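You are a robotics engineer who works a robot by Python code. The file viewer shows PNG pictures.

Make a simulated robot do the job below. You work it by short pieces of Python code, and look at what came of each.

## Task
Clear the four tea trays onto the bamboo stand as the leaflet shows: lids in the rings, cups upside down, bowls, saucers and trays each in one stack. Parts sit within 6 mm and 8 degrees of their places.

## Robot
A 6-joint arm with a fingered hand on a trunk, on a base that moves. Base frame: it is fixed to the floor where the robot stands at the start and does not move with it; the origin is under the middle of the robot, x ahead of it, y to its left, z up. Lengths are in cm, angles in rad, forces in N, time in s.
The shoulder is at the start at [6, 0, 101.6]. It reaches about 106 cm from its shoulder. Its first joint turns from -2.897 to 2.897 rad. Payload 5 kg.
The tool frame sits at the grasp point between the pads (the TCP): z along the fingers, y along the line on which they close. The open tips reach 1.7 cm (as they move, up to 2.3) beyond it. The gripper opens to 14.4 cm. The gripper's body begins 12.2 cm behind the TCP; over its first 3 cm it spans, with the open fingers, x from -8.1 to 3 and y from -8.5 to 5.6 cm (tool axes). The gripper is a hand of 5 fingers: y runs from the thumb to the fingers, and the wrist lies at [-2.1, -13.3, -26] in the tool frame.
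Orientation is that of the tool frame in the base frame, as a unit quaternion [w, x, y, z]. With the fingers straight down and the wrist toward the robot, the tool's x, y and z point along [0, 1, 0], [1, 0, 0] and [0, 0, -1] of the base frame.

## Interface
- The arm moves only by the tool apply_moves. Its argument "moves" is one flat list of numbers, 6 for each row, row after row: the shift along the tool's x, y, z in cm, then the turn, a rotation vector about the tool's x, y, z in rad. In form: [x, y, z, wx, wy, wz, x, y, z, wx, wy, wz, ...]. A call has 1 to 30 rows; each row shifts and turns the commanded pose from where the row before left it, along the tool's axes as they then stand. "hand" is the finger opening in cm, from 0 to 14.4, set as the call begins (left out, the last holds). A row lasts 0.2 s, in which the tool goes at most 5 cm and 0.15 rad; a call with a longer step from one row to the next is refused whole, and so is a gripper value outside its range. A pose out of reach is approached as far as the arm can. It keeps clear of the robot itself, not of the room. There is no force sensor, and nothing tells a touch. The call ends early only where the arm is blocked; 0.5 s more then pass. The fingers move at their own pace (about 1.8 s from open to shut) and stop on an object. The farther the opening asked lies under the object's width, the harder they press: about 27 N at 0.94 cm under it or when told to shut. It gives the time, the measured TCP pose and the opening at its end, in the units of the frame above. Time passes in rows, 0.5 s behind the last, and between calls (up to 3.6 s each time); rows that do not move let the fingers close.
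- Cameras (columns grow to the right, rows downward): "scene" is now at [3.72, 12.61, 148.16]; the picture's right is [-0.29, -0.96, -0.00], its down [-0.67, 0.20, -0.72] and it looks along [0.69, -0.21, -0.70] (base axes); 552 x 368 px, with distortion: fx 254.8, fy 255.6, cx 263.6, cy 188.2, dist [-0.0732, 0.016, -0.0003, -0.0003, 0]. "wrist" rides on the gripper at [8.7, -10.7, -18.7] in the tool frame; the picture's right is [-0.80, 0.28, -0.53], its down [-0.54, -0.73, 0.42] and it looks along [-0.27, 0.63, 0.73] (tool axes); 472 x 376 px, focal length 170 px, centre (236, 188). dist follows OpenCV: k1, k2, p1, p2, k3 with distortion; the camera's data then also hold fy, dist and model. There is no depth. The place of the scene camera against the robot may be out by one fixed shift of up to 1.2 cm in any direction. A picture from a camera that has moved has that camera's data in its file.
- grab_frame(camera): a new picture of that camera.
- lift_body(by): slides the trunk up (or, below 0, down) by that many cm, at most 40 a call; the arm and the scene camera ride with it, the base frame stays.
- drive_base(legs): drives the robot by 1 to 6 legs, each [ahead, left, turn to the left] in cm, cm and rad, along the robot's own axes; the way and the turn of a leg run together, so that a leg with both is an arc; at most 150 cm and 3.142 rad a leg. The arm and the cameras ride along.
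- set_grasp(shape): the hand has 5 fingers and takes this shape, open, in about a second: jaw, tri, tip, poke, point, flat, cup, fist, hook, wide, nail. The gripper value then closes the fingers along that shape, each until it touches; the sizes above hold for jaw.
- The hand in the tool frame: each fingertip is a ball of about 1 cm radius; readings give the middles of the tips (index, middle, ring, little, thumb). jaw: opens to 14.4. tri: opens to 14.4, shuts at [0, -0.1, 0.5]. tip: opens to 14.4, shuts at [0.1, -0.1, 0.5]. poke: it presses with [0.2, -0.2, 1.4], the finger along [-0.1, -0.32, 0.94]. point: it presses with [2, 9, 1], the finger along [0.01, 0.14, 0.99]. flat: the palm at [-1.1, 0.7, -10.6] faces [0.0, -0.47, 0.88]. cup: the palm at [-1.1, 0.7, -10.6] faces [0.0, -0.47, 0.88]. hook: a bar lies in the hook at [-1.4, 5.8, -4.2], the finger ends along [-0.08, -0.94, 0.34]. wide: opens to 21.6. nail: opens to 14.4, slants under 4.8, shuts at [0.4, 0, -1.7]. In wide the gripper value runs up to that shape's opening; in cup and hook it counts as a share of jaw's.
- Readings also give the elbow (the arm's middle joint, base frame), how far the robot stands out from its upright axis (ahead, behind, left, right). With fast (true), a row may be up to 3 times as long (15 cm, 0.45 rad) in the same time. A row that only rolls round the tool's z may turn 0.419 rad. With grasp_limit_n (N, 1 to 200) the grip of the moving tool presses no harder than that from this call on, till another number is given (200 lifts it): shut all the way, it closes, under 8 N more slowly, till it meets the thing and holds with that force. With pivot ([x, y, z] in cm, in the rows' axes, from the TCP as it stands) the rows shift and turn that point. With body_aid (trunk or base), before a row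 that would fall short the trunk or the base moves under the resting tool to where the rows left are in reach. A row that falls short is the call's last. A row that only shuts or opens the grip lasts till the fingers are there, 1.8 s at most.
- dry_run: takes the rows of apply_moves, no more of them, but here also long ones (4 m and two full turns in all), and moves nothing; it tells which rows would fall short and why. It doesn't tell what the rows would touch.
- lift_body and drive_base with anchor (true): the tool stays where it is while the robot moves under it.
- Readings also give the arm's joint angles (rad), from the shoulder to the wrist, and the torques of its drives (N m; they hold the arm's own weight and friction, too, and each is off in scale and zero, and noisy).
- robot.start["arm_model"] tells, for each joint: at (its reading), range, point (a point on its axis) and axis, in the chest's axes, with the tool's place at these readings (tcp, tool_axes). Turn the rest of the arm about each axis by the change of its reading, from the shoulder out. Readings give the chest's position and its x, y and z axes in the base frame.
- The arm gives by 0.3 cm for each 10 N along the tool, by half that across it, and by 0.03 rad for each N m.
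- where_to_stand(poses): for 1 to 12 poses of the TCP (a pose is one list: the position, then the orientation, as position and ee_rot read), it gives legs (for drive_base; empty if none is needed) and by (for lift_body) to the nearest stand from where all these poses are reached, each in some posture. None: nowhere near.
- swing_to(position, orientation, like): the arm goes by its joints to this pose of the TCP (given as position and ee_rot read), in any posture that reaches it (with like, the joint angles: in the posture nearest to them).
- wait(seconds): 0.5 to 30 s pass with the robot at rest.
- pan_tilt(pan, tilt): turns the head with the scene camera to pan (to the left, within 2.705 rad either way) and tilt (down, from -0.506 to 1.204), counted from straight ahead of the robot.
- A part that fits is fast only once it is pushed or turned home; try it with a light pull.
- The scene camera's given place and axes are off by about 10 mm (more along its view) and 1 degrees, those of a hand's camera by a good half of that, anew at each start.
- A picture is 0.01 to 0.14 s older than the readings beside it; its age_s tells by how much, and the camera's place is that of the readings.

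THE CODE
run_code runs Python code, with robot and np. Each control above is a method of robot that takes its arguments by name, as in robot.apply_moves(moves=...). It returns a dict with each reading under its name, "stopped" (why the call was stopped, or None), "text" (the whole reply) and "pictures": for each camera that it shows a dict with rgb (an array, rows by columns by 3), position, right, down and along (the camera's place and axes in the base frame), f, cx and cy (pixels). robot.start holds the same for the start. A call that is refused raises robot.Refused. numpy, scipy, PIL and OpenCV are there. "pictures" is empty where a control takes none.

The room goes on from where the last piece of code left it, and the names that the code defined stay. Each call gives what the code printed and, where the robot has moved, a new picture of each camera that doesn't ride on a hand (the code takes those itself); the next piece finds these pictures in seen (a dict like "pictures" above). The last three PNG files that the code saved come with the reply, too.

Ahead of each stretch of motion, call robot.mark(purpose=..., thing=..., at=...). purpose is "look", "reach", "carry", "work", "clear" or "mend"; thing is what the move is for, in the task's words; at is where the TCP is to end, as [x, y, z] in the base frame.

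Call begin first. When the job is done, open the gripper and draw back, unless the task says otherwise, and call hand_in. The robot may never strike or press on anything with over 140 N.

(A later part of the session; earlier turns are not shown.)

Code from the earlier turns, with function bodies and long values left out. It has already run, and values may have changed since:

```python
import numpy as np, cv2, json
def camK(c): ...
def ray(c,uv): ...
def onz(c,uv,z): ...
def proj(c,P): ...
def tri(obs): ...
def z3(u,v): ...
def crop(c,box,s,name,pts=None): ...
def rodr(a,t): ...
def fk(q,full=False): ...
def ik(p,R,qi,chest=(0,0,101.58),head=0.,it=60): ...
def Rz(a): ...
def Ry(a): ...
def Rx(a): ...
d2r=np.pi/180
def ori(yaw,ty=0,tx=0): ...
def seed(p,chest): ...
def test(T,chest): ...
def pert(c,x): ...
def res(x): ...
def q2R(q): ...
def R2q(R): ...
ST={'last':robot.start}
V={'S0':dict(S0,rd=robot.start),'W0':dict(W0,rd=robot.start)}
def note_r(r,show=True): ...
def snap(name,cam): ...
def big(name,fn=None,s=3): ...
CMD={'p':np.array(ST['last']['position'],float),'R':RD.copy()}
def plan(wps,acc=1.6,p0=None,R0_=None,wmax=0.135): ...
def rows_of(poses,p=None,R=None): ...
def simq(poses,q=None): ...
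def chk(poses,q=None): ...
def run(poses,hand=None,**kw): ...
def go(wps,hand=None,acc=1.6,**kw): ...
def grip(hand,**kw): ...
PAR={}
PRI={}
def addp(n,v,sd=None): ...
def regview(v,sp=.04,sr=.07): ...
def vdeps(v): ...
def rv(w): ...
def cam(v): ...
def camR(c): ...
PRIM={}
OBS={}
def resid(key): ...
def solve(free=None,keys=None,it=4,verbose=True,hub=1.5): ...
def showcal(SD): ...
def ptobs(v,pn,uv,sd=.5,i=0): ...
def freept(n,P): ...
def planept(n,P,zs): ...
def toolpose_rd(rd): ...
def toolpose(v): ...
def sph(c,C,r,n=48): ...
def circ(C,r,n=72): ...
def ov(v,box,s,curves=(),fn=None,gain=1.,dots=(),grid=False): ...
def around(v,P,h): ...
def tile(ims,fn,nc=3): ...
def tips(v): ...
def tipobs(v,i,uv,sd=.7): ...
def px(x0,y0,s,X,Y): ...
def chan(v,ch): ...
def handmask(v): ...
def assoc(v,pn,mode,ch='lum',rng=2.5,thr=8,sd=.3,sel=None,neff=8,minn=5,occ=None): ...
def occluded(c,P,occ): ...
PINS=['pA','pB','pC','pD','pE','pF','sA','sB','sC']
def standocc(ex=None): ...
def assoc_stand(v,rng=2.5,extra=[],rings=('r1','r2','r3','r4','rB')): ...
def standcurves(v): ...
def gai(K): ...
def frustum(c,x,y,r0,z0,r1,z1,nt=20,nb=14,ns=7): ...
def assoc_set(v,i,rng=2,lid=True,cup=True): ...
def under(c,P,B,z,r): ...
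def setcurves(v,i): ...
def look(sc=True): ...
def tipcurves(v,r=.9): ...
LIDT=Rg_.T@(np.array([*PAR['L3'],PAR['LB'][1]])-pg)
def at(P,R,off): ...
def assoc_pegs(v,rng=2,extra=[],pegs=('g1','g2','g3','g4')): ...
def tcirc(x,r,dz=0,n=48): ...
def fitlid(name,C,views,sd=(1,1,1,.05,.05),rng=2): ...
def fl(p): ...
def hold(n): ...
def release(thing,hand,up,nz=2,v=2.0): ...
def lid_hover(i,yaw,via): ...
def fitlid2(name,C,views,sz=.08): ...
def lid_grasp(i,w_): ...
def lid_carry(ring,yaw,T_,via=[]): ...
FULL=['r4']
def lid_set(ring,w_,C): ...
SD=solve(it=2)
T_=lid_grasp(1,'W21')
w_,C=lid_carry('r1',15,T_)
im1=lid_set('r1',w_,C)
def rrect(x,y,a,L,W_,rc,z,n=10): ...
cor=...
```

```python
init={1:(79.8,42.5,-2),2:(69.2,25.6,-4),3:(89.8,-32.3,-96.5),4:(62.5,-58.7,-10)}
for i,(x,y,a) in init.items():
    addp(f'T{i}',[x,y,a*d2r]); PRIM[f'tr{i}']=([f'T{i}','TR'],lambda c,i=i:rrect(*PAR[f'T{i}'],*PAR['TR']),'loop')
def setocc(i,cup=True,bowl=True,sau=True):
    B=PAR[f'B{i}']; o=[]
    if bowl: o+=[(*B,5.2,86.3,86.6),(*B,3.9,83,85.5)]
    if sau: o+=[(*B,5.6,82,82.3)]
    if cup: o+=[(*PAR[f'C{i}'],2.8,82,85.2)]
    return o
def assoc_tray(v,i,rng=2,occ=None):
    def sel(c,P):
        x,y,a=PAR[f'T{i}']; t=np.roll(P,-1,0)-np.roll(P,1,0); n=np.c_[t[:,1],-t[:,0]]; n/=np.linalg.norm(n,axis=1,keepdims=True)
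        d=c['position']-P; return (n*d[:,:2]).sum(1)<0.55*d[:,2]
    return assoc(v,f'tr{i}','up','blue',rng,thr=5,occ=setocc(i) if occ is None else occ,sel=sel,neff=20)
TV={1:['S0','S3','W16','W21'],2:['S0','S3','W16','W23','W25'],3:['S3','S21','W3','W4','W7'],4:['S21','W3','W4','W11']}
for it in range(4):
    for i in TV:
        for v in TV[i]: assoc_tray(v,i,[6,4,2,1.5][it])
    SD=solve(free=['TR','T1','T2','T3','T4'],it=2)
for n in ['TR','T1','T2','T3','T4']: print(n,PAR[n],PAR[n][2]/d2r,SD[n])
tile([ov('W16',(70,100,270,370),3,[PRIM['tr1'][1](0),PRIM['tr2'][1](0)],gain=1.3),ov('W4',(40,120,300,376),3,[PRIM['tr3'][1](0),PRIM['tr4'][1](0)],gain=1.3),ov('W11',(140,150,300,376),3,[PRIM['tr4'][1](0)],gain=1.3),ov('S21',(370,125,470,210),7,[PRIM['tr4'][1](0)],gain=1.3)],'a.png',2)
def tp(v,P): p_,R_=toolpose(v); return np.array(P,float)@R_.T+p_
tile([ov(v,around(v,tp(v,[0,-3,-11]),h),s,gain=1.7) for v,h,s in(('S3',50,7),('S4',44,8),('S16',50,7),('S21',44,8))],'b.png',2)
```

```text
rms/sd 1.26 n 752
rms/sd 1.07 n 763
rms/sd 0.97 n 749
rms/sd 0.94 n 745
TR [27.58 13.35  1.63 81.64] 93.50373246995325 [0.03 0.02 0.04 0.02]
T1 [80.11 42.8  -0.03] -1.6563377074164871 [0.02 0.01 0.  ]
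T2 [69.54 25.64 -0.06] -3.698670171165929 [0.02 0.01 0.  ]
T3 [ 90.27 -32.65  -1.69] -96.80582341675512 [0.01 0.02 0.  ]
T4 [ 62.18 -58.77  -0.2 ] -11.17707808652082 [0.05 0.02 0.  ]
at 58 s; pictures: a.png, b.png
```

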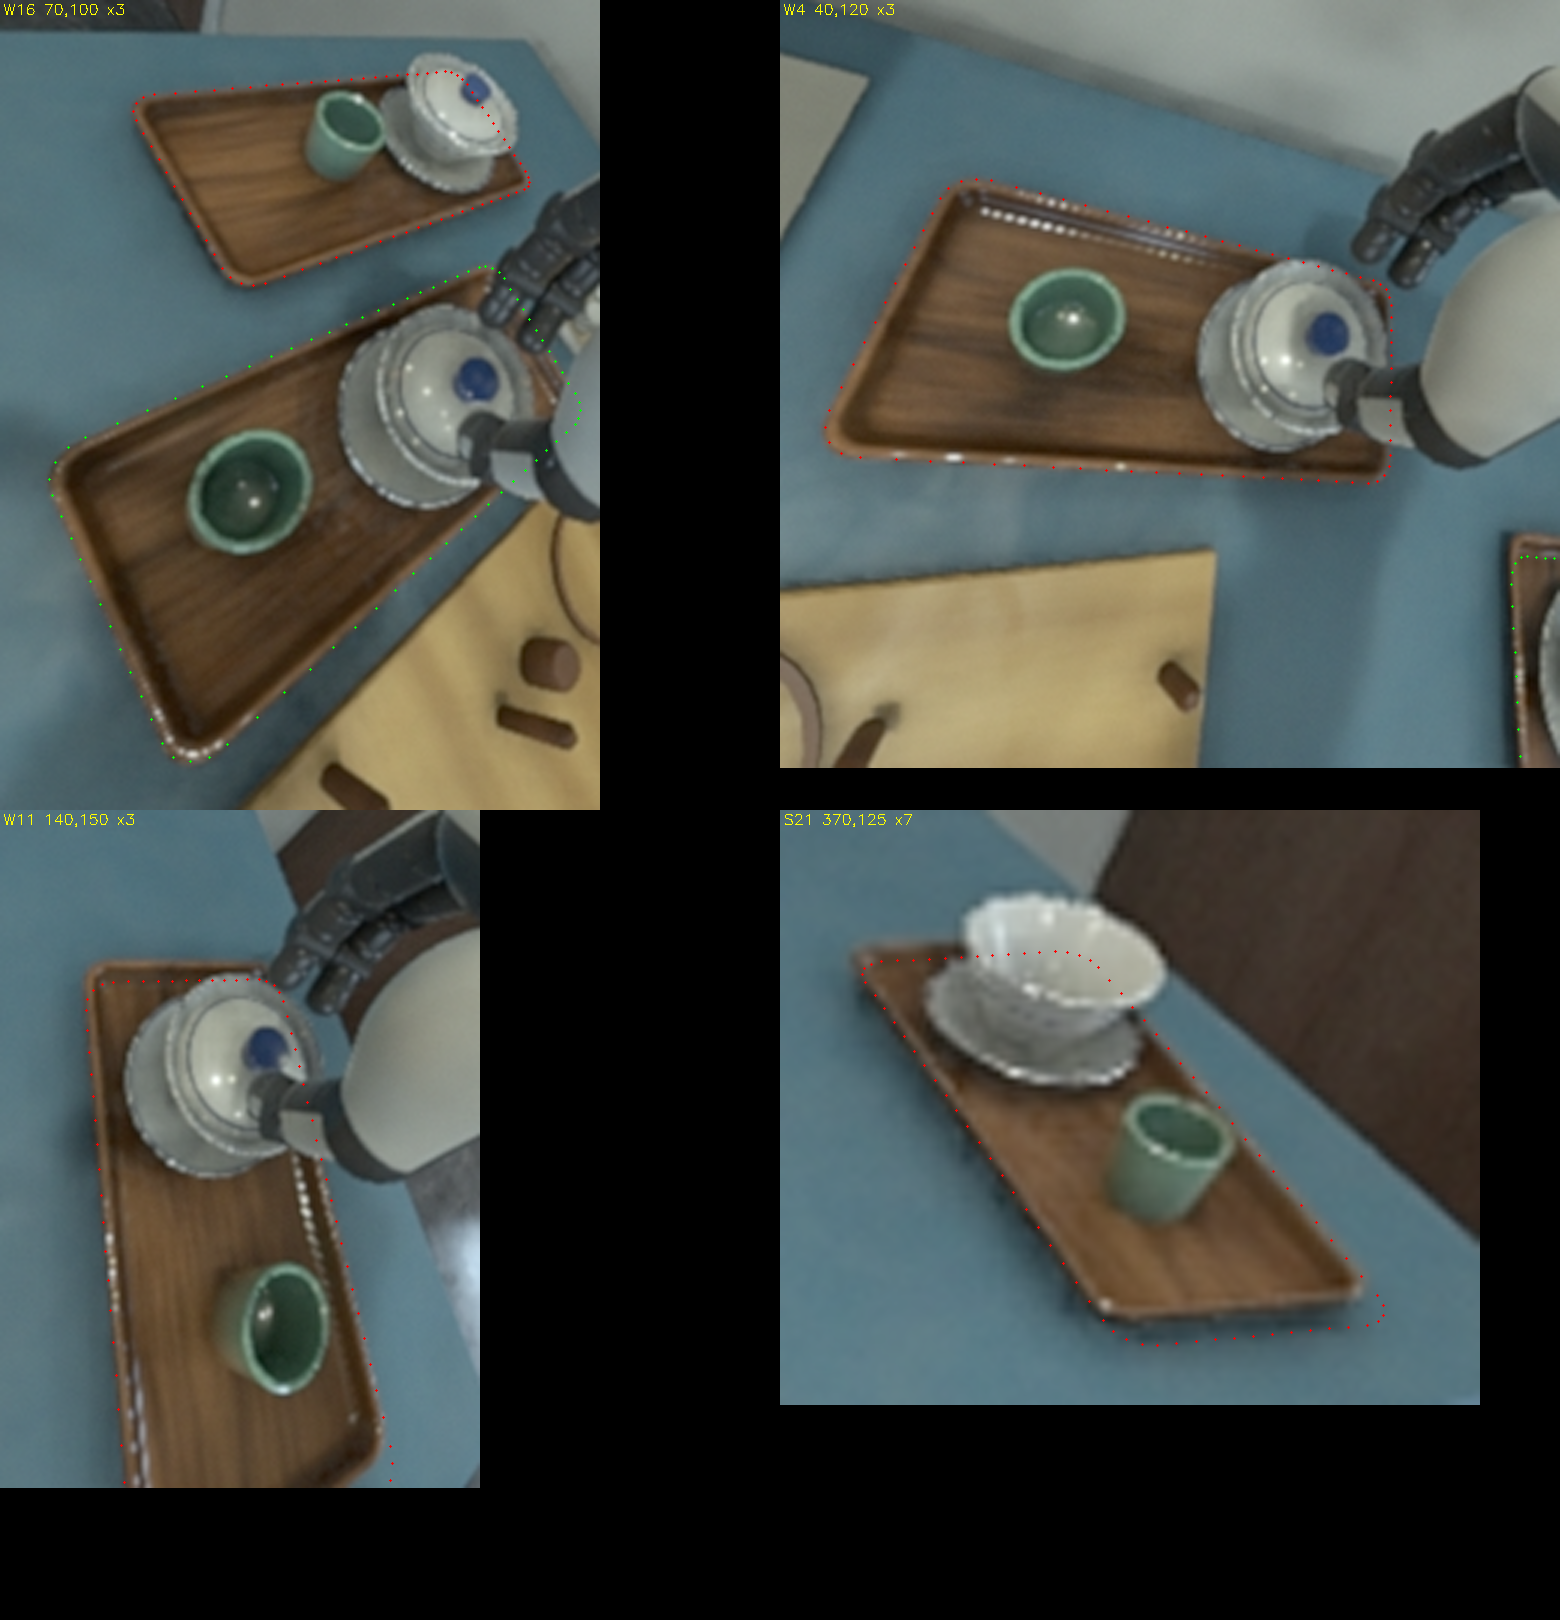

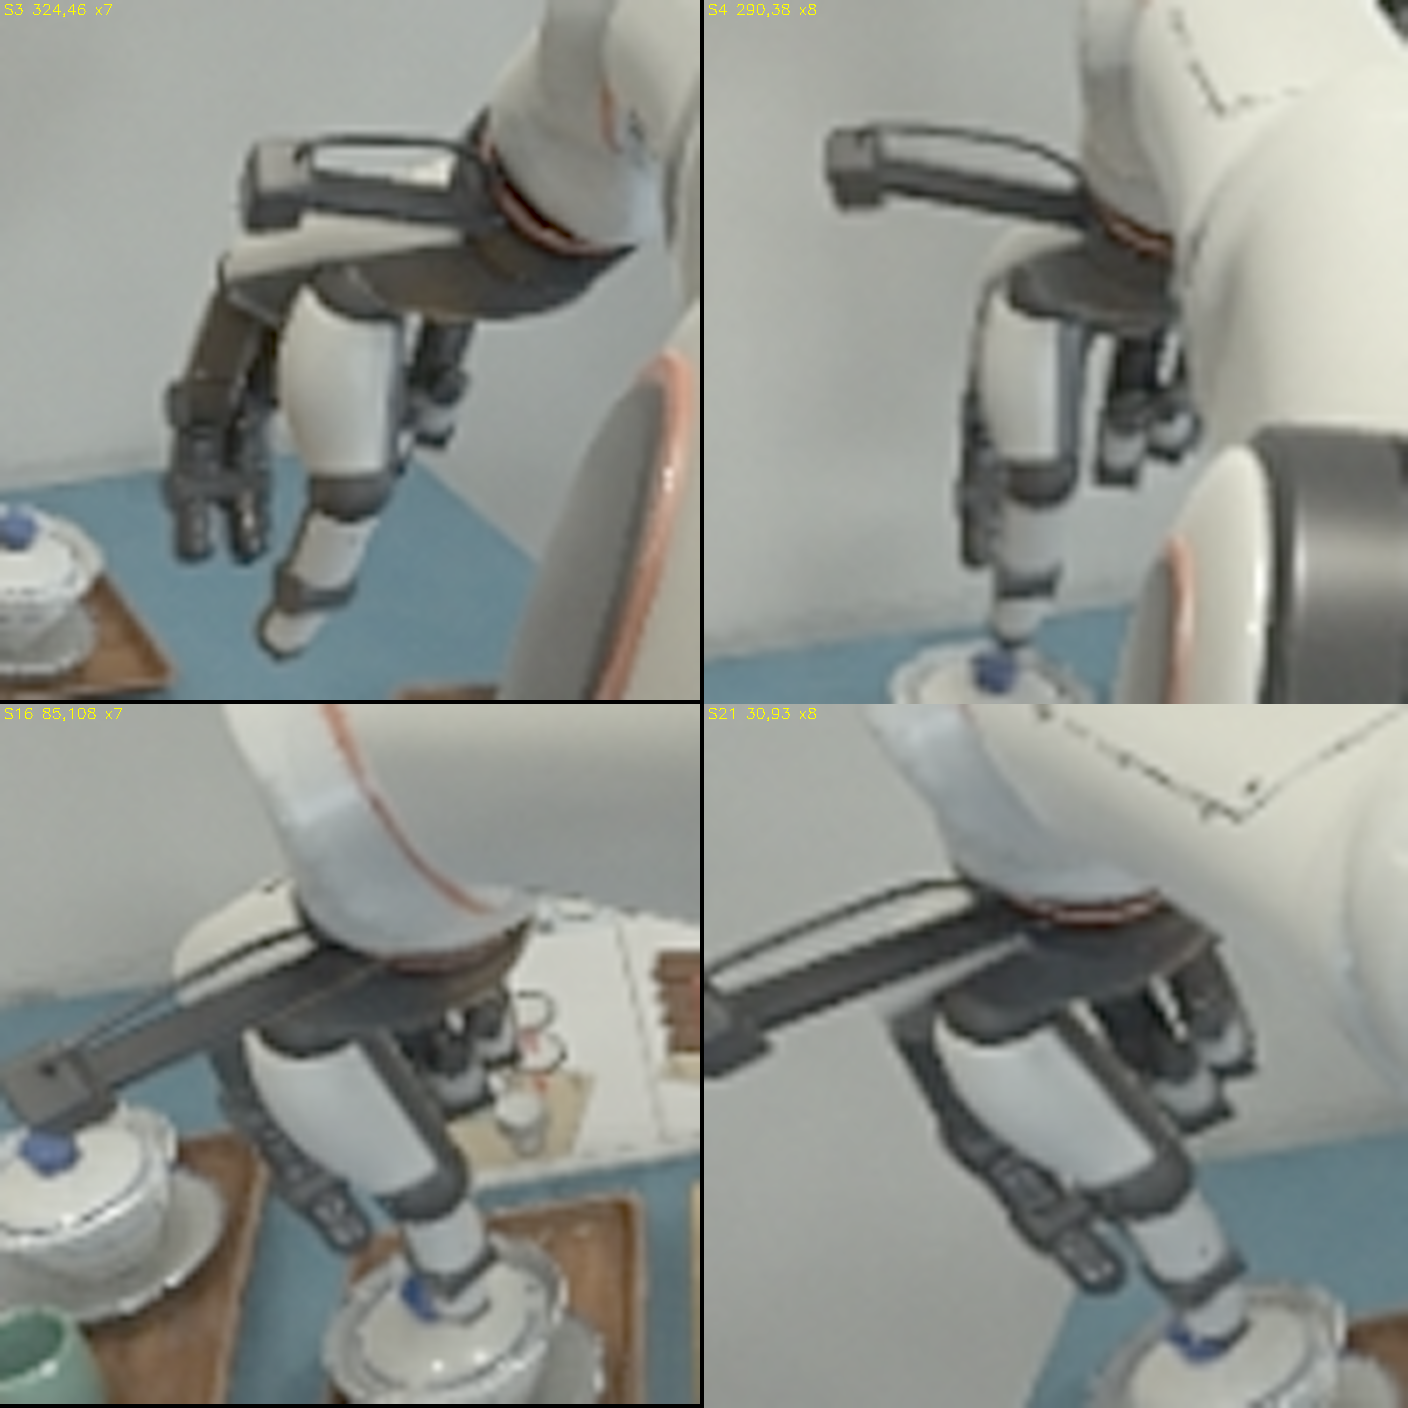

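```python
PAR['T4'][:2]+=[1.2,-.1]
for it in range(3):
    for i in TV:
        for v in TV[i]: assoc_tray(v,i,[3,2,1.5][it])
    SD=solve(free=['TR','T1','T2','T3','T4'],it=2)
for n in ['TR','T1','T2','T3','T4']: print(n,PAR[n],PAR[n][2]/d2r,SD[n])
def caps(op):
    h=op/2; f=(op-4.)/10.
    I=[(1.9,4.0,-9.5),(1.6,5.0+2.6*f,-4.2-.9*f),(1.35,4.3+4.2*f,-1.5-.5*f),(1.22,h+.95,.52)]
    M=[(-1.0,4.3,-9.3),(-1.15,5.2+2.6*f,-4.1-.9*f),(-1.25,4.4+4.2*f,-1.4-.5*f),(-1.28,h+1.0,.55)]
    Rg=[(-3.7,4.0,-9.7),(-3.7,2.8,-4.7),(-3.6,0,-5.2),(-3.5,-1.1,-7.8)]
    Lt=[(-6.6,3.0,-10.7),(-6.1,2.4,-5.9),(-5.6,-.1,-6.3),(-5.2,-1.2,-8.8)]
    Th=[(.8,-4.3,-12.5),(.1,-5.4-1.6*f,-5.5-.5*f),(0,-4.9-3.2*f,-1.8-.4*f),(0,-h-1.15,.35)]
    C=[]
    for F,nm in((I,'index'),(M,'middle'),(Rg,'ring'),(Lt,'little')):
        C+=[(F[0],F[1],1.25,1.15,nm),(F[1],F[2],1.15,1.1,nm),(F[2],F[3],1.1,.9,nm+'tip')]
    C+=[(Th[0],Th[1],2.0,1.7,'thumb'),(Th[1],Th[2],1.4,1.25,'thumb'),(Th[2],Th[3],1.2,.95,'thumbtip')]
    C+=[((1.5,3.5,-10.5),(.3,-6.3,-16.5),1.9,2.4,'palm'),((-6.3,2.6,-11.3),(-5.3,-6.3,-16.5),1.9,2.4,'palm'),((-2.3,3.5,-10.5),(-2.1,-6.5,-17),2,3.6,'palm')]
    C+=[((-2.1,-8.8,-20),(-2.1,-13.3,-26),4.3,5.5,'wrist'),((9.1,-11.4,-19.6),(0.5,-9,-20.3),2.0,1.3,'camera')]
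    return C
def spheres(op):
    S=[];N=[]
    for a,b,r0,r1,nm in caps(op):
        a=np.array(a);b=np.array(b); n=int(np.linalg.norm(b-a)/.7)+2
        for t in np.linspace(0,1,n): S.append([*(a+(b-a)*t),r0+(r1-r0)*t]); N.append(nm)
    return np.array(S),N
def handcurves(v):
    C=caps(V[v]['rd']['opening']); out=[]
    for a,b,r0,r1,nm in C: out.append(np.r_[sph(cam(v),tp(v,a),r0,24),sph(cam(v),tp(v,b),r1,24)])
    return out
tile([ov(v,around(v,tp(v,[0,-3,-11]),h),s,handcurves(v),gain=1.7) for v,h,s in(('S3',50,7),('S4',44,8),('S21',44,8))]+[ov('W4',(190,120,365,295),4,handcurves('W4')[:15],gain=1.7)],'b.png',2)
tile([ov('W2',(190,120,390,320),4,handcurves('W2')[:15],gain=1.7),ov('W11',(140,150,300,376),3,[PRIM['tr4'][1](0)],gain=1.3)],'a.png')
```

```text
rms/sd 0.93 n 785
rms/sd 0.93 n 791
rms/sd 0.92 n 789
TR [27.56 13.35  1.64 81.65] 93.72609190160821 [0.03 0.02 0.04 0.02]
T1 [80.11 42.8  -0.03] -1.6531703606452777 [0.02 0.01 0.  ]
T2 [69.53 25.64 -0.06] -3.7029152356439488 [0.02 0.01 0.  ]
T3 [ 90.27 -32.65  -1.69] -96.80589471139955 [0.01 0.02 0.  ]
T4 [ 63.6  -59.05  -0.2 ] -11.18515152960225 [0.02 0.02 0.  ]
code9:19: RuntimeWarning: invalid value encountered in sqrt
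  return C-d*r*r/D+r*np.sqrt(1-r*r/D/D)*(np.cos(t)[:,None]*a+np.sin(t)[:,None]*b)
at 58 s; pictures: b.png, a.png
```

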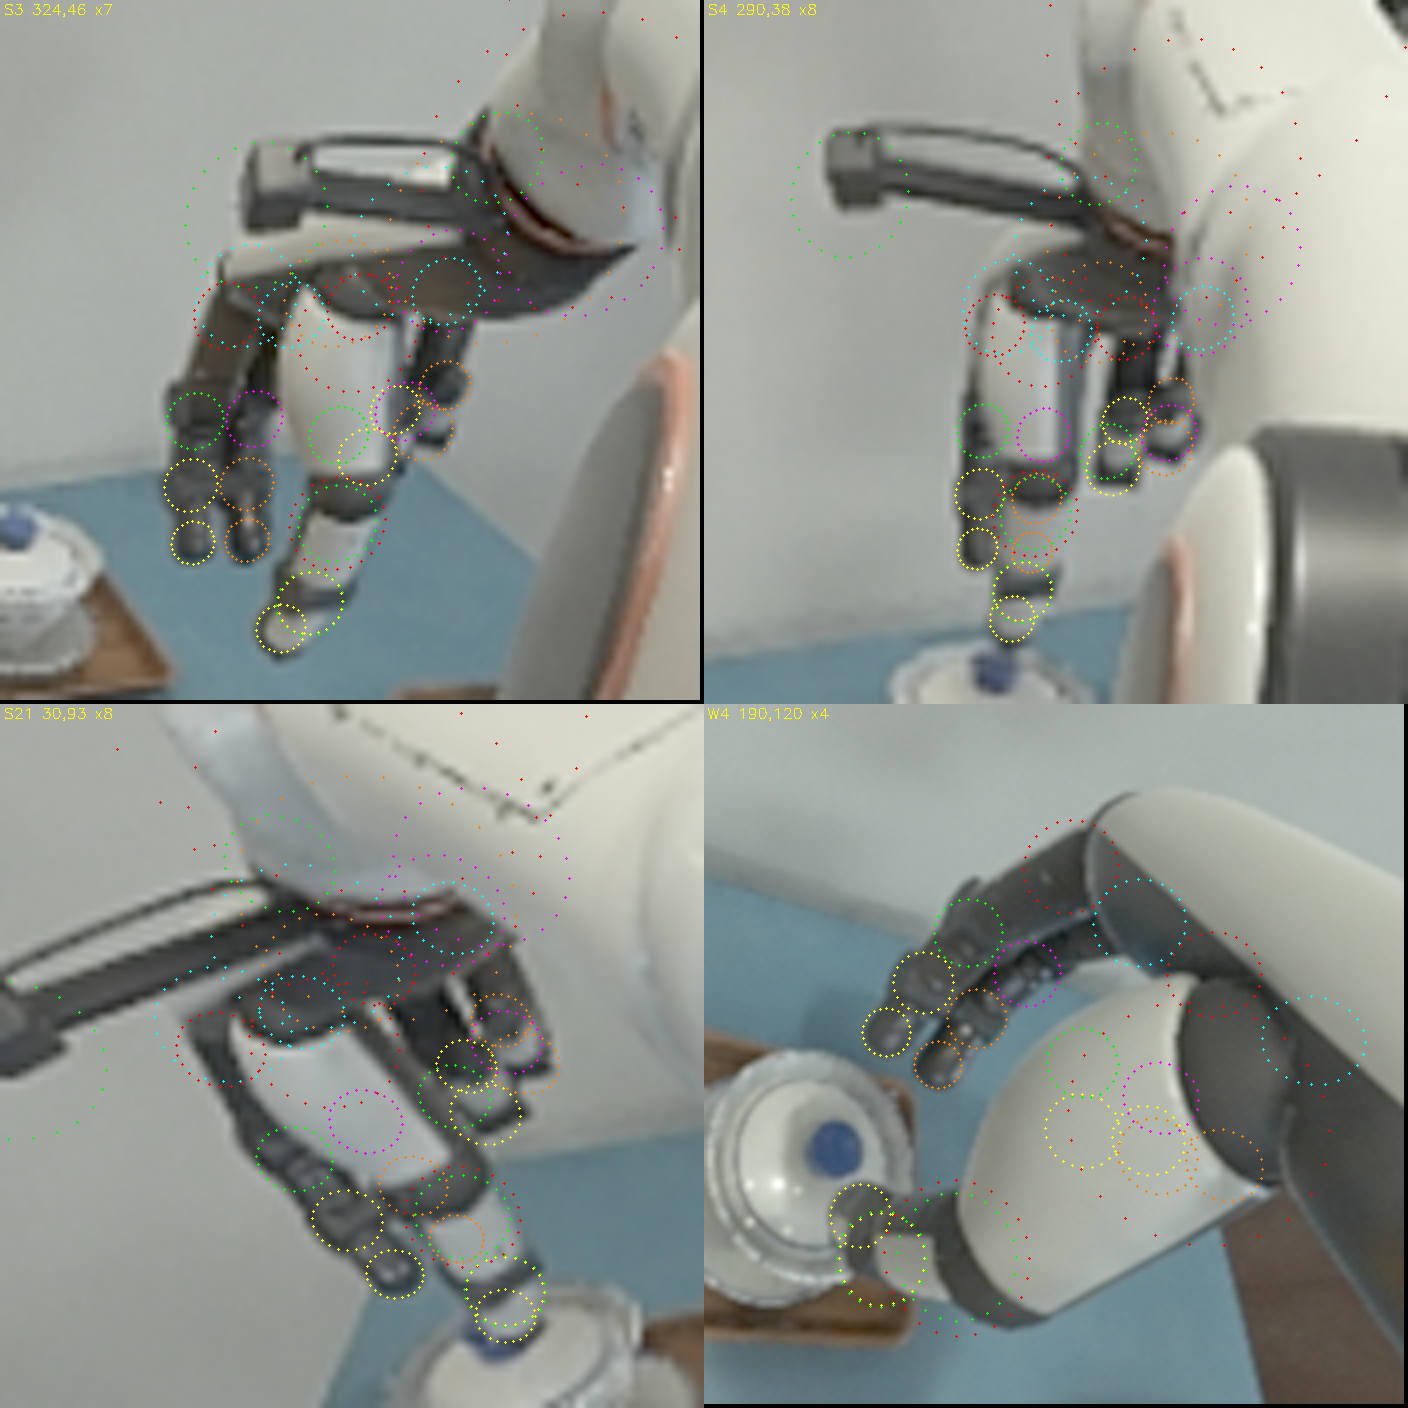

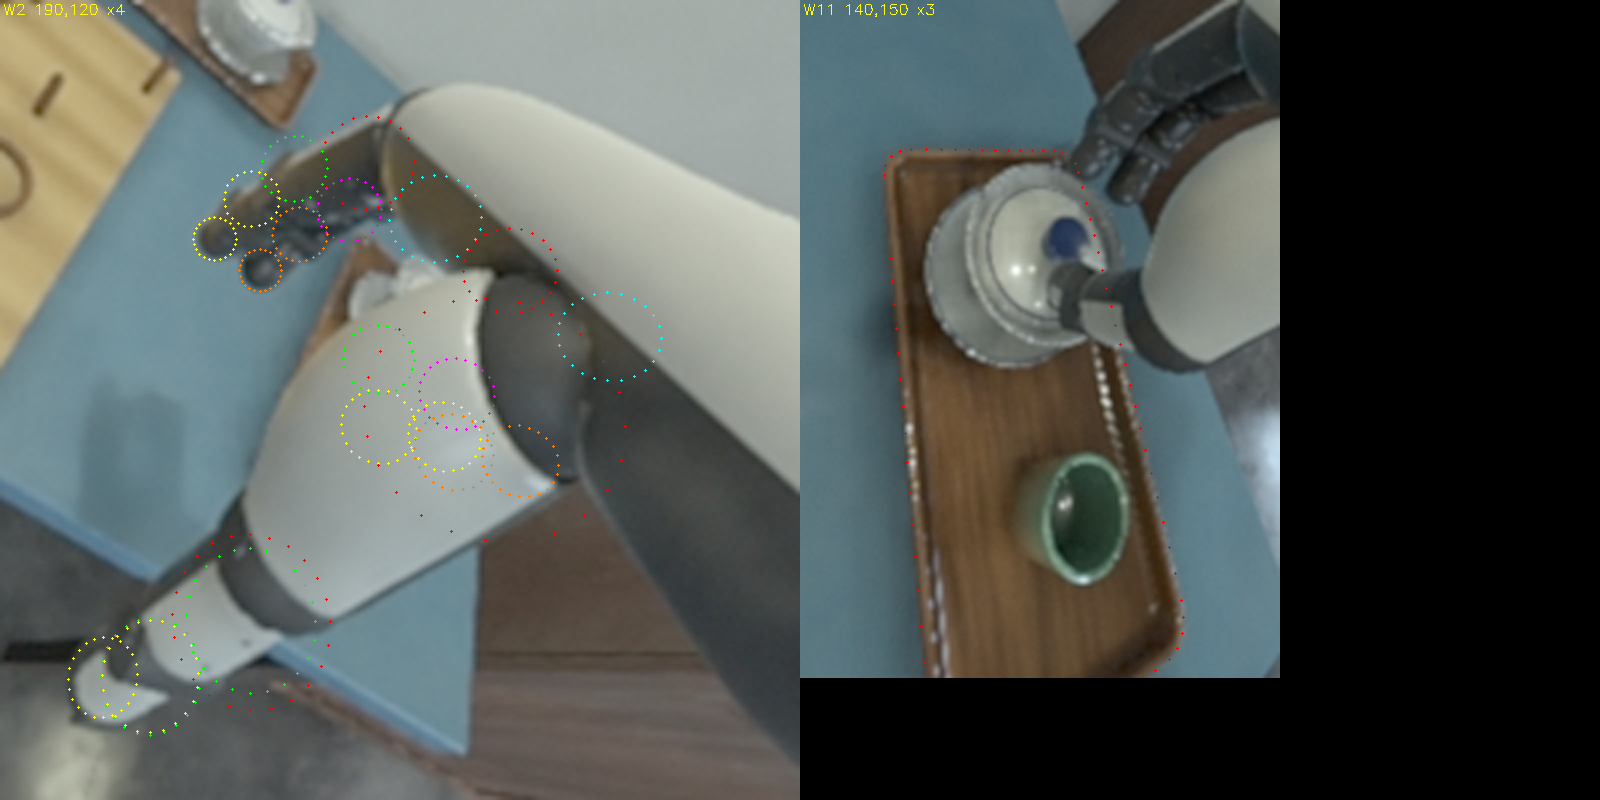

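```python
SD=solve(it=2); showcal(SD)
for n in ['zs','th','g1','g2','g3','g4','pC','pD','C1','C2','C3','C4','CU','TR','leafBL','leafBR','leafTR']: print(n,PAR[n])
ZS=PAR['zs'][0]; ZT=ZS-1.0; ZF=80.9
def sd_fr(P,x,y,r0,z0,r1,z1):
    r=np.hypot(P[:,0]-x,P[:,1]-y); z=P[:,2]
    def seg(a,b):
        a=np.array(a);b=np.array(b); Q=np.c_[r,z]; t=np.clip((Q-a)@(b-a)/((b-a)@(b-a)),0,1); return np.linalg.norm(Q-a-t[:,None]*(b-a),axis=1)
    d=np.minimum(np.minimum(seg((0,z0),(r0,z0)),seg((r0,z0),(r1,z1))),seg((r1,z1),(0,z1)))
    return np.where((z>z0)&(z<z1)&(r<r0+(r1-r0)*(z-z0)/(z1-z0)),-d,d)
def sd_rr(P,x,y,a,L,W_,rc):
    Q=(P[:,:2]-[x,y])@np.array([[np.cos(a),-np.sin(a)],[np.sin(a),np.cos(a)]]); q=np.abs(Q)-[L/2-rc,W_/2-rc]
    return np.linalg.norm(np.maximum(q,0),axis=1)+np.minimum(q.max(1),0)-rc
def sd_ext(d,z,zt): return np.where((d<0)&(z<zt),np.maximum(d,z-zt),np.hypot(np.maximum(d,0),np.maximum(z-zt,0)))
OB={}
def build():
    OB.clear()
    OB['table']=lambda P:sd_ext(sd_rr(P,79,-12.5,-1.2*d2r,66,134,.1),P[:,2],ZT)
    cs=np.mean([PAR[n] for n in('FL','FR','BL','BR')],0); d=PAR['BL']+PAR['BR']-PAR['FL']-PAR['FR']; a=np.arctan2(d[1],d[0])
    OB['stand']=lambda P:sd_ext(sd_rr(P,*cs,a,32,51,.1),P[:,2],ZS)
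    for n in PINS: OB[n]=lambda P,n=n:sd_fr(P,*PAR[n],.42,ZS,.42,ZS+(5.1 if n[0]=='p' else 3.5))
    for k in(1,2,3,4):
        OB[f'g{k}']=lambda P,k=k:sd_fr(P,*PAR[f'g{k}'],1.1,ZS,1.1,ZS+2.45)
        OB[f'lid{k}']=lambda P,k=k:np.minimum(sd_fr(P,*PAR[f'r{k}'],4.6,ZS+.35,1.1,83.1),sd_fr(P,*PAR[f'r{k}'],1.1,83,1.15,84.05))
        OB[f'tray{k}']=lambda P,k=k:np.minimum(sd_ext(np.abs(sd_rr(P,*PAR[f'T{k}'],*PAR['TR'][:3])+.3)-.35,P[:,2],81.8),sd_ext(sd_rr(P,*PAR[f'T{k}'],*PAR['TR'][:3]),P[:,2],ZF))
        OB[f'bowl{k}']=lambda P,k=k:sd_fr(P,*PAR[f'B{k}'],2.6,82,4.8,86.6)
        OB[f'sau{k}']=lambda P,k=k:sd_fr(P,*PAR[f'B{k}'],3,81,5.25,82.3)
        OB[f'cup{k}']=lambda P,k=k:sd_fr(P,*PAR[f'C{k}'],1.75,ZF,2.35,85.15)
    OB['rB']=lambda P:sd_fr(P,*PAR['rB'],3,ZS,3,ZS+.5)
    A=PAR['leafBR'].copy(); e1=PAR['leafBL']-A; e1[2]=0; e2=PAR['leafTR']-A; L1=np.linalg.norm(e1); e1/=L1; e2-=e1*(e2@e1); L2=np.linalg.norm(e2); e2/=L2; e3=np.cross(e1,e2)
    if e3[0]>0: e3=-e3
    def leaf(P):
        Q=P-A; a=Q@e1; b=Q@e2; c=Q@e3
        return np.sqrt(np.maximum(np.maximum(-a,a-L1),0)**2+np.maximum(b-L2,0)**2+np.maximum(c,0)**2)-.3
    OB['leaflet']=leaf
    OB['wall']=lambda P:108-P[:,0]
    OB['sideboard']=lambda P:P[:,1]+84
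build()
def cup_on_peg(k): OB[f'pcup{k}']=lambda P,k=k:sd_fr(P,*PAR[f'g{k}'],2.5,ZS,1.9,ZS+4.25)
SPH={}
def clear(p,R,op,skip=(),q=None,det=False):
    key=round(op,1)
    if key not in SPH: SPH[key]=spheres(op)
    S,N=SPH[key]; P=S[:,:3]@R.T+p; r=S[:,3]; N=list(N)
    if q is not None:
        _,_,ps,_=fk(q,True); ps=ps+CHEST; t=np.linspace(0,1,10)[:,None]
        P=np.r_[P,ps[3]+(ps[4]-ps[3])*t]; r=np.r_[r,np.linspace(8,7,10)]; N+=['forearm']*10
    out=[]
    for n,f in OB.items():
        if n in skip: continue
        d=f(P)-r; i=np.argmin(d); out.append((round(float(d[i]),2),n,N[i]))
    out.sort(); return out[:3] if det else out[0]
CHEST=np.array(ST['last']['chest position'])
def ikbest(p,R):
    best=None
    for j5,j7 in ((0,-.3),(1.2,-1.3),(-1.3,.8)):
        s=seed(p,CHEST); s[4]=j5; s[6]=j7
        q,e=ik(p,R,s,CHEST,it=40)
        if e<.05 and q[5]>0: return q
    return None
GC=np.array([0,0,.47])
def table(P,tys,op,skip,yaws=range(-120,121,15)):
    for ty in tys:
        s=[]
        for yaw in yaws:
            R=ori(yaw,ty); p=at(P,R,GC); q=ikbest(p,R)
            if q is None or q[3]>2.5 or q[3]<.35: continue
            c=clear(p,R,op,skip,q)
            if c[0]>.25: s.append(f'{yaw}:{c[0]:.1f}[{q[4]:.1f},{q[5]:.1f},{q[6]:.1f}]')
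        print('  ty',ty,' '.join(s))
for k in(1,2,3,4):
    print('pick',k); table([*PAR[f'C{k}'],83.5],(40,-40),6.0,[f'cup{k}'])
for k in(1,2,3,4):
    print('place',k); table([*PAR[f'g{k}'],ZS+2.5],(49,-49),5.4,[f'g{k}'])
```

```text
rms/sd 0.76 n 8985
cS [-0.24  1.12  0.46] [-0.87 -0.27  0.74] sd [0.11 0.15 0.22] [0.08 0.07 0.06]
cW [-0.3  -0.22 -0.84] [-0.71  0.23  0.12] sd [0.1  0.09 0.15] [0.06 0.05 0.06]
f [0.08] [0.07]
zs [81.44]
th [0.82]
g1 [69.29 11.08]
g2 [68.79  1.91]
g3 [68.28 -7.26]
g4 [ 67.77 -16.45]
pC [66.34 11.  ]
pD [65.28 -9.04]
C1 [76.9  43.48]
C2 [61.42 27.35]
C3 [ 90.41 -26.12]
C4 [ 57.92 -58.01]
CU [ 1.68 80.83  2.34 85.04]
TR [27.53 13.35  1.61 81.66]
leafBL [87.07 28.01 80.55]
leafBR [ 84.66 -13.87  80.59]
leafTR [ 99.64 -14.63 106.44]
pick 1
  ty 40 -90:0.8[-1.6,2.1,2.2] -75:0.8[-1.4,1.6,2.3] -60:0.8[-1.4,1.3,2.4] -45:0.6[-1.4,0.9,2.5]
  ty -40 30:0.5[-1.3,1.2,0.3] 45:0.9[-1.3,0.9,0.3] 60:0.7[-1.2,0.5,0.3] 75:0.7[-0.8,0.2,-0.1] 90:0.8[0.7,0.2,-1.9] 105:0.9[1.0,0.5,-2.5] 120:0.9[0.9,0.9,-2.8]
pick 2
  ty 40 -120:0.8[-1.4,2.3,2.6] -105:0.8[-1.4,2.0,2.7] -90:0.8[-1.4,1.7,2.7] -75:0.8[-1.4,1.5,2.7] -60:0.8[-1.5,1.2,2.7] -45:0.8[-1.6,0.9,2.7]
  ty -40 15:0.6[-1.4,1.4,0.7] 30:0.9[-1.4,1.1,0.7] 45:0.6[-1.5,0.8,0.7] 60:0.4[-1.5,0.5,0.7] 75:0.3[-1.6,0.1,0.7] 90:0.4[1.4,0.2,-2.7] 105:0.8[1.2,0.6,-2.9]
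pick 3
  ty 40 -120:0.8[-1.4,1.4,2.4] -105:0.8[-1.4,1.0,2.5] -90:0.7[-1.4,0.7,2.5]
  ty -40 0:0.5[-1.2,0.6,0.3] 15:0.8[-1.0,0.3,0.1] 30:0.9[0.5,0.2,-1.6] 45:0.9[1.0,0.5,-2.4] 60:0.9[0.9,0.8,-2.7] 75:0.9[0.8,1.1,-2.9]
pick 4
  ty 40 -120:0.8[-1.6,0.5,2.7] -105:0.8[-1.9,0.2,2.9] -90:0.8[1.6,0.2,-0.9] -75:0.8[1.3,0.5,-1.0] -60:0.8[1.0,0.9,-1.1] -45:0.8[0.8,1.2,-1.2] -30:0.8[0.6,1.5,-1.3] -15:0.8[0.3,1.8,-1.5]
  ty -40 -105:0.9[-1.6,2.1,0.2] -90:0.7[-1.4,1.7,0.4] -15:0.4[-1.2,0.1,0.2] 0:0.9[1.3,0.2,-2.5] 15:0.9[1.1,0.6,-2.8] 30:0.9[0.9,0.9,-3.0]
place 1
  ty 49 -90:0.6[-1.6,1.4,3.0]
  ty -49 -60:0.7[-1.9,2.8,0.0] 30:0.4[-1.7,0.9,0.7] 45:0.7[-1.9,0.6,0.8] 60:0.7[-2.4,0.3,1.3]
place 2
  ty 49 -120:0.6[-1.5,1.8,2.9] -105:0.6[-1.5,1.5,3.0]
  ty -49 -75:0.7[-1.9,2.8,0.1] -60:0.7[-1.7,2.4,0.3] 15:0.3[-1.7,1.0,0.7] 30:0.7[-1.8,0.7,0.8]
place 3
  ty 49 -105:0.6[-1.6,1.3,3.0]
  ty -49 -75:0.7[-1.7,2.5,0.3] -60:0.7[-1.6,2.2,0.4] 120:0.7[0.5,1.7,2.4]
place 4
  ty 49 -30:0.4[1.3,0.9,-1.4]
  ty -49 -75:0.7[-1.6,2.3,0.4] -60:0.7[-1.5,2.0,0.5] 15:0.3[-1.9,0.6,0.8] 105:0.7[0.5,1.6,2.5] 120:0.7[0.3,1.9,2.3]
at 58 s; pictures: none, as the robot has not moved
```

```python
for k in(1,2,3,4):
    for ty in(49,-49):
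        print('peg',k,'ty',ty)
        s=[]
        for yaw in range(-120,121,15):
            R=ori(yaw,ty); p=at([*PAR[f'g{k}'],ZS+2.7],R,GC); q=ikbest(p,R)
            c=clear(p,R,5.2,[f'g{k}','stand'],q)
            s.append(f'{yaw}:{c[0]:.1f}/{c[1]}/{c[2]}'+('' if q is None else f'[{q[4]:.1f},{q[5]:.1f},{q[6]:.1f}]'))
        print('   ',' | '.join(s))
```

```text
peg 1 ty 49
    -120:0.2/pB/little[-1.5,1.9,2.8] | -105:-0.4/pB/littletip[-1.5,1.7,2.9] | -90:1.6/pA/palm[-1.6,1.4,3.0] | -75:1.7/g2/middle | -60:1.3/g2/middle | -45:1.2/lid1/middletip | -30:-0.4/g2/little[2.7,0.3,-1.8] | -15:-1.3/g2/little[1.8,0.6,-1.4] | 0:-0.8/g2/little[1.3,0.9,-1.3] | 15:-0.2/pC/thumbtip[1.0,1.1,-1.4] | 30:-0.1/lid2/little[0.8,1.4,-1.5] | 45:0.2/lid1/ring[0.5,1.6,-1.6] | 60:-0.5/lid1/ring[0.3,1.9,-1.7] | 75:-0.9/lid1/little[0.0,2.2,-1.9] | 90:-2.2/leaflet/forearm[-0.3,2.6,-2.3] | 105:-2.7/leaflet/wrist | 120:-3.3/leaflet/wrist
peg 1 ty -49
    -120:-2.3/leaflet/camera | -105:-2.3/leaflet/camera | -90:-0.5/leaflet/camera | -75:1.4/lid1/indextip | -60:0.8/lid1/indextip[-1.9,2.8,0.0] | -45:0.1/lid1/index[-1.7,2.3,0.3] | -30:-0.0/lid1/index[-1.6,2.0,0.4] | -15:-0.1/pC/thumbtip[-1.5,1.7,0.5] | 0:-0.6/pC/thumbtip[-1.5,1.5,0.6] | 15:-0.3/pC/thumbtip[-1.6,1.2,0.7] | 30:0.3/pC/thumbtip[-1.7,0.9,0.7] | 45:1.1/pC/thumbtip[-1.9,0.6,0.8] | 60:1.8/pC/thumbtip[-2.4,0.3,1.3] | 75:1.9/table/indextip | 90:1.4/pB/index | 105:1.6/pB/index | 120:1.5/pC/indextip
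peg 2 ty 49
    -120:0.9/pC/thumb[-1.5,1.8,2.9] | -105:1.0/pC/thumb[-1.5,1.5,3.0] | -90:1.8/table/middletip[-1.6,1.3,3.0] | -75:1.7/g3/middle | -60:1.3/g3/middle | -45:0.3/pD/ring | -30:-1.3/pD/little | -15:-1.3/g3/little[1.5,0.8,-1.3] | 0:-0.8/g3/little[1.1,1.1,-1.4] | 15:-0.1/lid3/little[0.9,1.3,-1.5] | 30:-0.1/lid3/little[0.6,1.6,-1.6] | 45:0.2/lid2/ring[0.4,1.8,-1.7] | 60:-0.5/lid2/ring[0.1,2.1,-1.9] | 75:-0.9/lid2/little[-0.1,2.4,-2.1] | 90:-2.2/leaflet/forearm[-0.6,2.9,-2.6] | 105:-2.8/leaflet/wrist | 120:-3.4/leaflet/wrist
peg 2 ty -49
    -120:-2.3/leaflet/camera | -105:-2.3/leaflet/camera | -90:-0.5/leaflet/camera | -75:1.4/lid2/indextip[-1.9,2.8,0.1] | -60:0.8/lid2/indextip[-1.7,2.4,0.3] | -45:0.1/lid2/index[-1.6,2.1,0.4] | -30:-0.0/lid2/index[-1.5,1.8,0.5] | -15:0.2/lid2/indextip[-1.5,1.6,0.6] | 0:0.3/lid2/indextip[-1.6,1.3,0.7] | 15:0.5/lid2/indextip[-1.7,1.0,0.7] | 30:0.8/lid2/indextip[-1.8,0.7,0.8] | 45:0.3/pC/index[-2.1,0.4,1.0] | 60:0.4/pC/index | 75:1.3/pC/index | 90:1.9/table/indextip | 105:1.8/g3/thumb | 120:1.9/table/indextip
peg 3 ty 49
    -120:-0.3/pD/middletip[-1.5,1.6,3.0] | -105:0.6/pD/middletip[-1.6,1.3,3.0] | -90:0.8/pE/ring | -75:-1.5/pE/little | -60:0.1/pE/palm | -45:1.2/lid3/middletip | -30:-0.4/g4/little[1.6,0.7,-1.3] | -15:-1.3/g4/little[1.2,1.0,-1.4] | 0:-0.8/g4/little[0.9,1.2,-1.5] | 15:-0.5/pD/thumbtip[0.7,1.5,-1.5] | 30:-1.1/pD/thumbtip[0.5,1.7,-1.7] | 45:-0.3/pD/thumbtip[0.2,2.0,-1.8] | 60:-0.5/lid3/ring[-0.0,2.3,-2.0] | 75:-0.9/lid3/little[-0.4,2.6,-2.4] | 90:-0.8/lid3/little | 105:-2.8/leaflet/wrist | 120:-3.4/leaflet/wrist
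peg 3 ty -49
    -120:-2.3/leaflet/camera | -105:-2.3/leaflet/camera | -90:-0.6/leaflet/camera | -75:1.4/lid3/indextip[-1.7,2.5,0.3] | -60:0.8/lid3/indextip[-1.6,2.2,0.4] | -45:0.1/lid3/index[-1.5,1.9,0.5] | -30:-0.0/lid3/index[-1.5,1.6,0.6] | -15:0.2/lid3/indextip[-1.6,1.4,0.6] | 0:0.3/lid3/indextip[-1.6,1.1,0.7] | 15:-0.3/pD/thumbtip[-1.7,0.8,0.8] | 30:-1.1/pD/thumbtip[-1.9,0.5,0.9] | 45:-0.6/pD/thumbtip | 60:0.2/pD/thumbtip | 75:1.0/pD/thumbtip | 90:1.9/table/indextip | 105:1.8/g4/thumb | 120:1.9/table/indextip[0.5,1.7,2.4]
peg 4 ty 49
    -120:-1.1/pE/little[-1.6,1.4,3.0] | -105:-0.7/pE/littletip | -90:0.3/pD/thumb | -75:1.1/pD/thumb | -60:0.9/rB/little | -45:0.9/rB/little[1.7,0.6,-1.3] | -30:0.5/sC/little[1.3,0.9,-1.4] | -15:-0.9/sC/little[1.0,1.2,-1.4] | 0:-0.2/sC/littletip[0.8,1.4,-1.5] | 15:0.1/lid4/middletip[0.5,1.7,-1.6] | 30:0.0/lid4/middle[0.3,1.9,-1.8] | 45:-0.7/sA/little[0.0,2.2,-2.0] | 60:-0.5/sA/littletip[-0.3,2.5,-2.3] | 75:-0.9/lid4/little | 90:-0.8/lid4/little | 105:0.5/lid3/little | 120:-2.0/leaflet/wrist
peg 4 ty -49
    -120:0.4/leaflet/wrist | -105:-2.3/leaflet/camera | -90:-0.6/leaflet/camera[-1.8,2.6,0.2] | -75:1.4/lid4/indextip[-1.6,2.3,0.4] | -60:0.7/pD/thumb[-1.5,2.0,0.5] | -45:-0.1/pD/thumb[-1.5,1.7,0.6] | -30:-0.2/pD/thumb[-1.5,1.5,0.6] | -15:0.2/lid4/indextip[-1.6,1.2,0.7] | 0:0.3/lid4/indextip[-1.7,0.9,0.7] | 15:0.5/lid4/indextip[-1.9,0.6,0.8] | 30:0.8/lid4/indextip[-2.4,0.3,1.3] | 45:0.2/pD/index | 60:-0.9/pD/index | 75:-0.3/pD/index | 90:0.9/pD/middle | 105:1.1/pE/index | 120:1.7/pE/index[0.3,1.9,2.3]
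at 58 s; pictures: none, as the robot has not moved
```

```python
import time
def surf(x,y):
    P=np.array([[x,y,70.]])
    if sd_rr(P,*np.mean([PAR[n] for n in('FL','FR','BL','BR')],0),-3.2*d2r,32,51,.1)[0]<-3: return ZS,'stand'
    for k in(1,2,3,4):
        d=sd_rr(P,*PAR[f'T{k}'],*PAR['TR'][:3])[0]
        if d<-4: return ZF,f'tray{k}'
        if d<4: return None,None
    if sd_rr(P,*np.mean([PAR[n] for n in('FL','FR','BL','BR')],0),-3.2*d2r,32,51,.1)[0]>4 and sd_rr(P,79,-12.5,-1.2*d2r,66,134,.1)[0]<-6: return ZT,'table'
    return None,None
t0=time.time(); LAY=[]
for x in range(54,76,3):
    for y in range(-51,50,4):
        z,sn=surf(x,y)
        if z is None: continue
        for yaw in range(-75,61,15):
            P=np.array([x,y,z+2.3]); ok=True; cm=9
            for ty in(-42,49,0):
                R=ori(yaw,ty); c=clear(at(P,R,GC),R,5.6,[sn] if sn[:2]!='tr' else []); cm=min(cm,c[0] if not(c[1]==sn or (c[1]=='table' and c[2][-3:]=='tip')) else 9)
                if cm<.9: ok=False;break
            if not ok: continue
            R=ori(yaw,-42); q=ikbest(at(P,R,GC),R)
            if q is None: continue
            Q=[q]
            for ty in np.linspace(-42,49,9)[1:]:
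                R=ori(yaw,ty); q,e=ik(at(P,R,GC),R,q,CHEST,it=15); Q.append(q)
                if e>.05: ok=False;break
            if not ok: continue
            Q=np.array(Q)
            if Q[:,3].max()>2.42 or Q[:,5].min()<.35 or Q[:,5].max()>2.0 or abs(Q[:,6]).max()>2.85 or abs(Q[:,4]).max()>2.5: continue
            LAY.append((x,y,yaw,sn,cm,Q[0],Q[-1],Q[:,5].min()))
print(len(LAY),time.time()-t0)
from collections import defaultdict
D=defaultdict(list)
for l in LAY: D[(l[0],l[1],l[3])].append(f'{l[2]}({l[4]:.1f})')
for k in D: print(k,' '.join(D[k]))
```

```text
36 20.224003553390503
(54, -43, 'table') -60(1.1)
(54, -39, 'table') -60(1.4) -45(1.8)
(54, 41, 'table') 60(1.2)
(54, 45, 'table') 45(1.7) 60(1.2)
(54, 49, 'table') 45(2.0) 60(1.3)
(57, -39, 'table') -60(1.4) -45(1.4)
(60, -39, 'table') -45(1.4) -30(1.1)
(63, -39, 'table') -45(1.5) -30(1.4)
(66, -39, 'table') -45(1.4) -30(1.7) -15(1.8)
(66, -31, 'stand') -45(1.0) -30(1.0) -15(1.1)
(66, -27, 'stand') -45(1.2) -30(0.9) -15(0.9)
(66, -23, 'stand') -15(1.1)
(69, -39, 'table') -45(1.4) -30(1.8) -15(1.1)
(69, -27, 'stand') -45(1.6) -30(1.1)
(72, -39, 'table') -45(1.2) -30(1.7) -15(1.1)
(75, -39, 'table') -30(1.6) -15(0.9)
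(75, -31, 'stand') -30(1.1) -15(1.5)
at 58 s; pictures: none, as the robot has not moved
```

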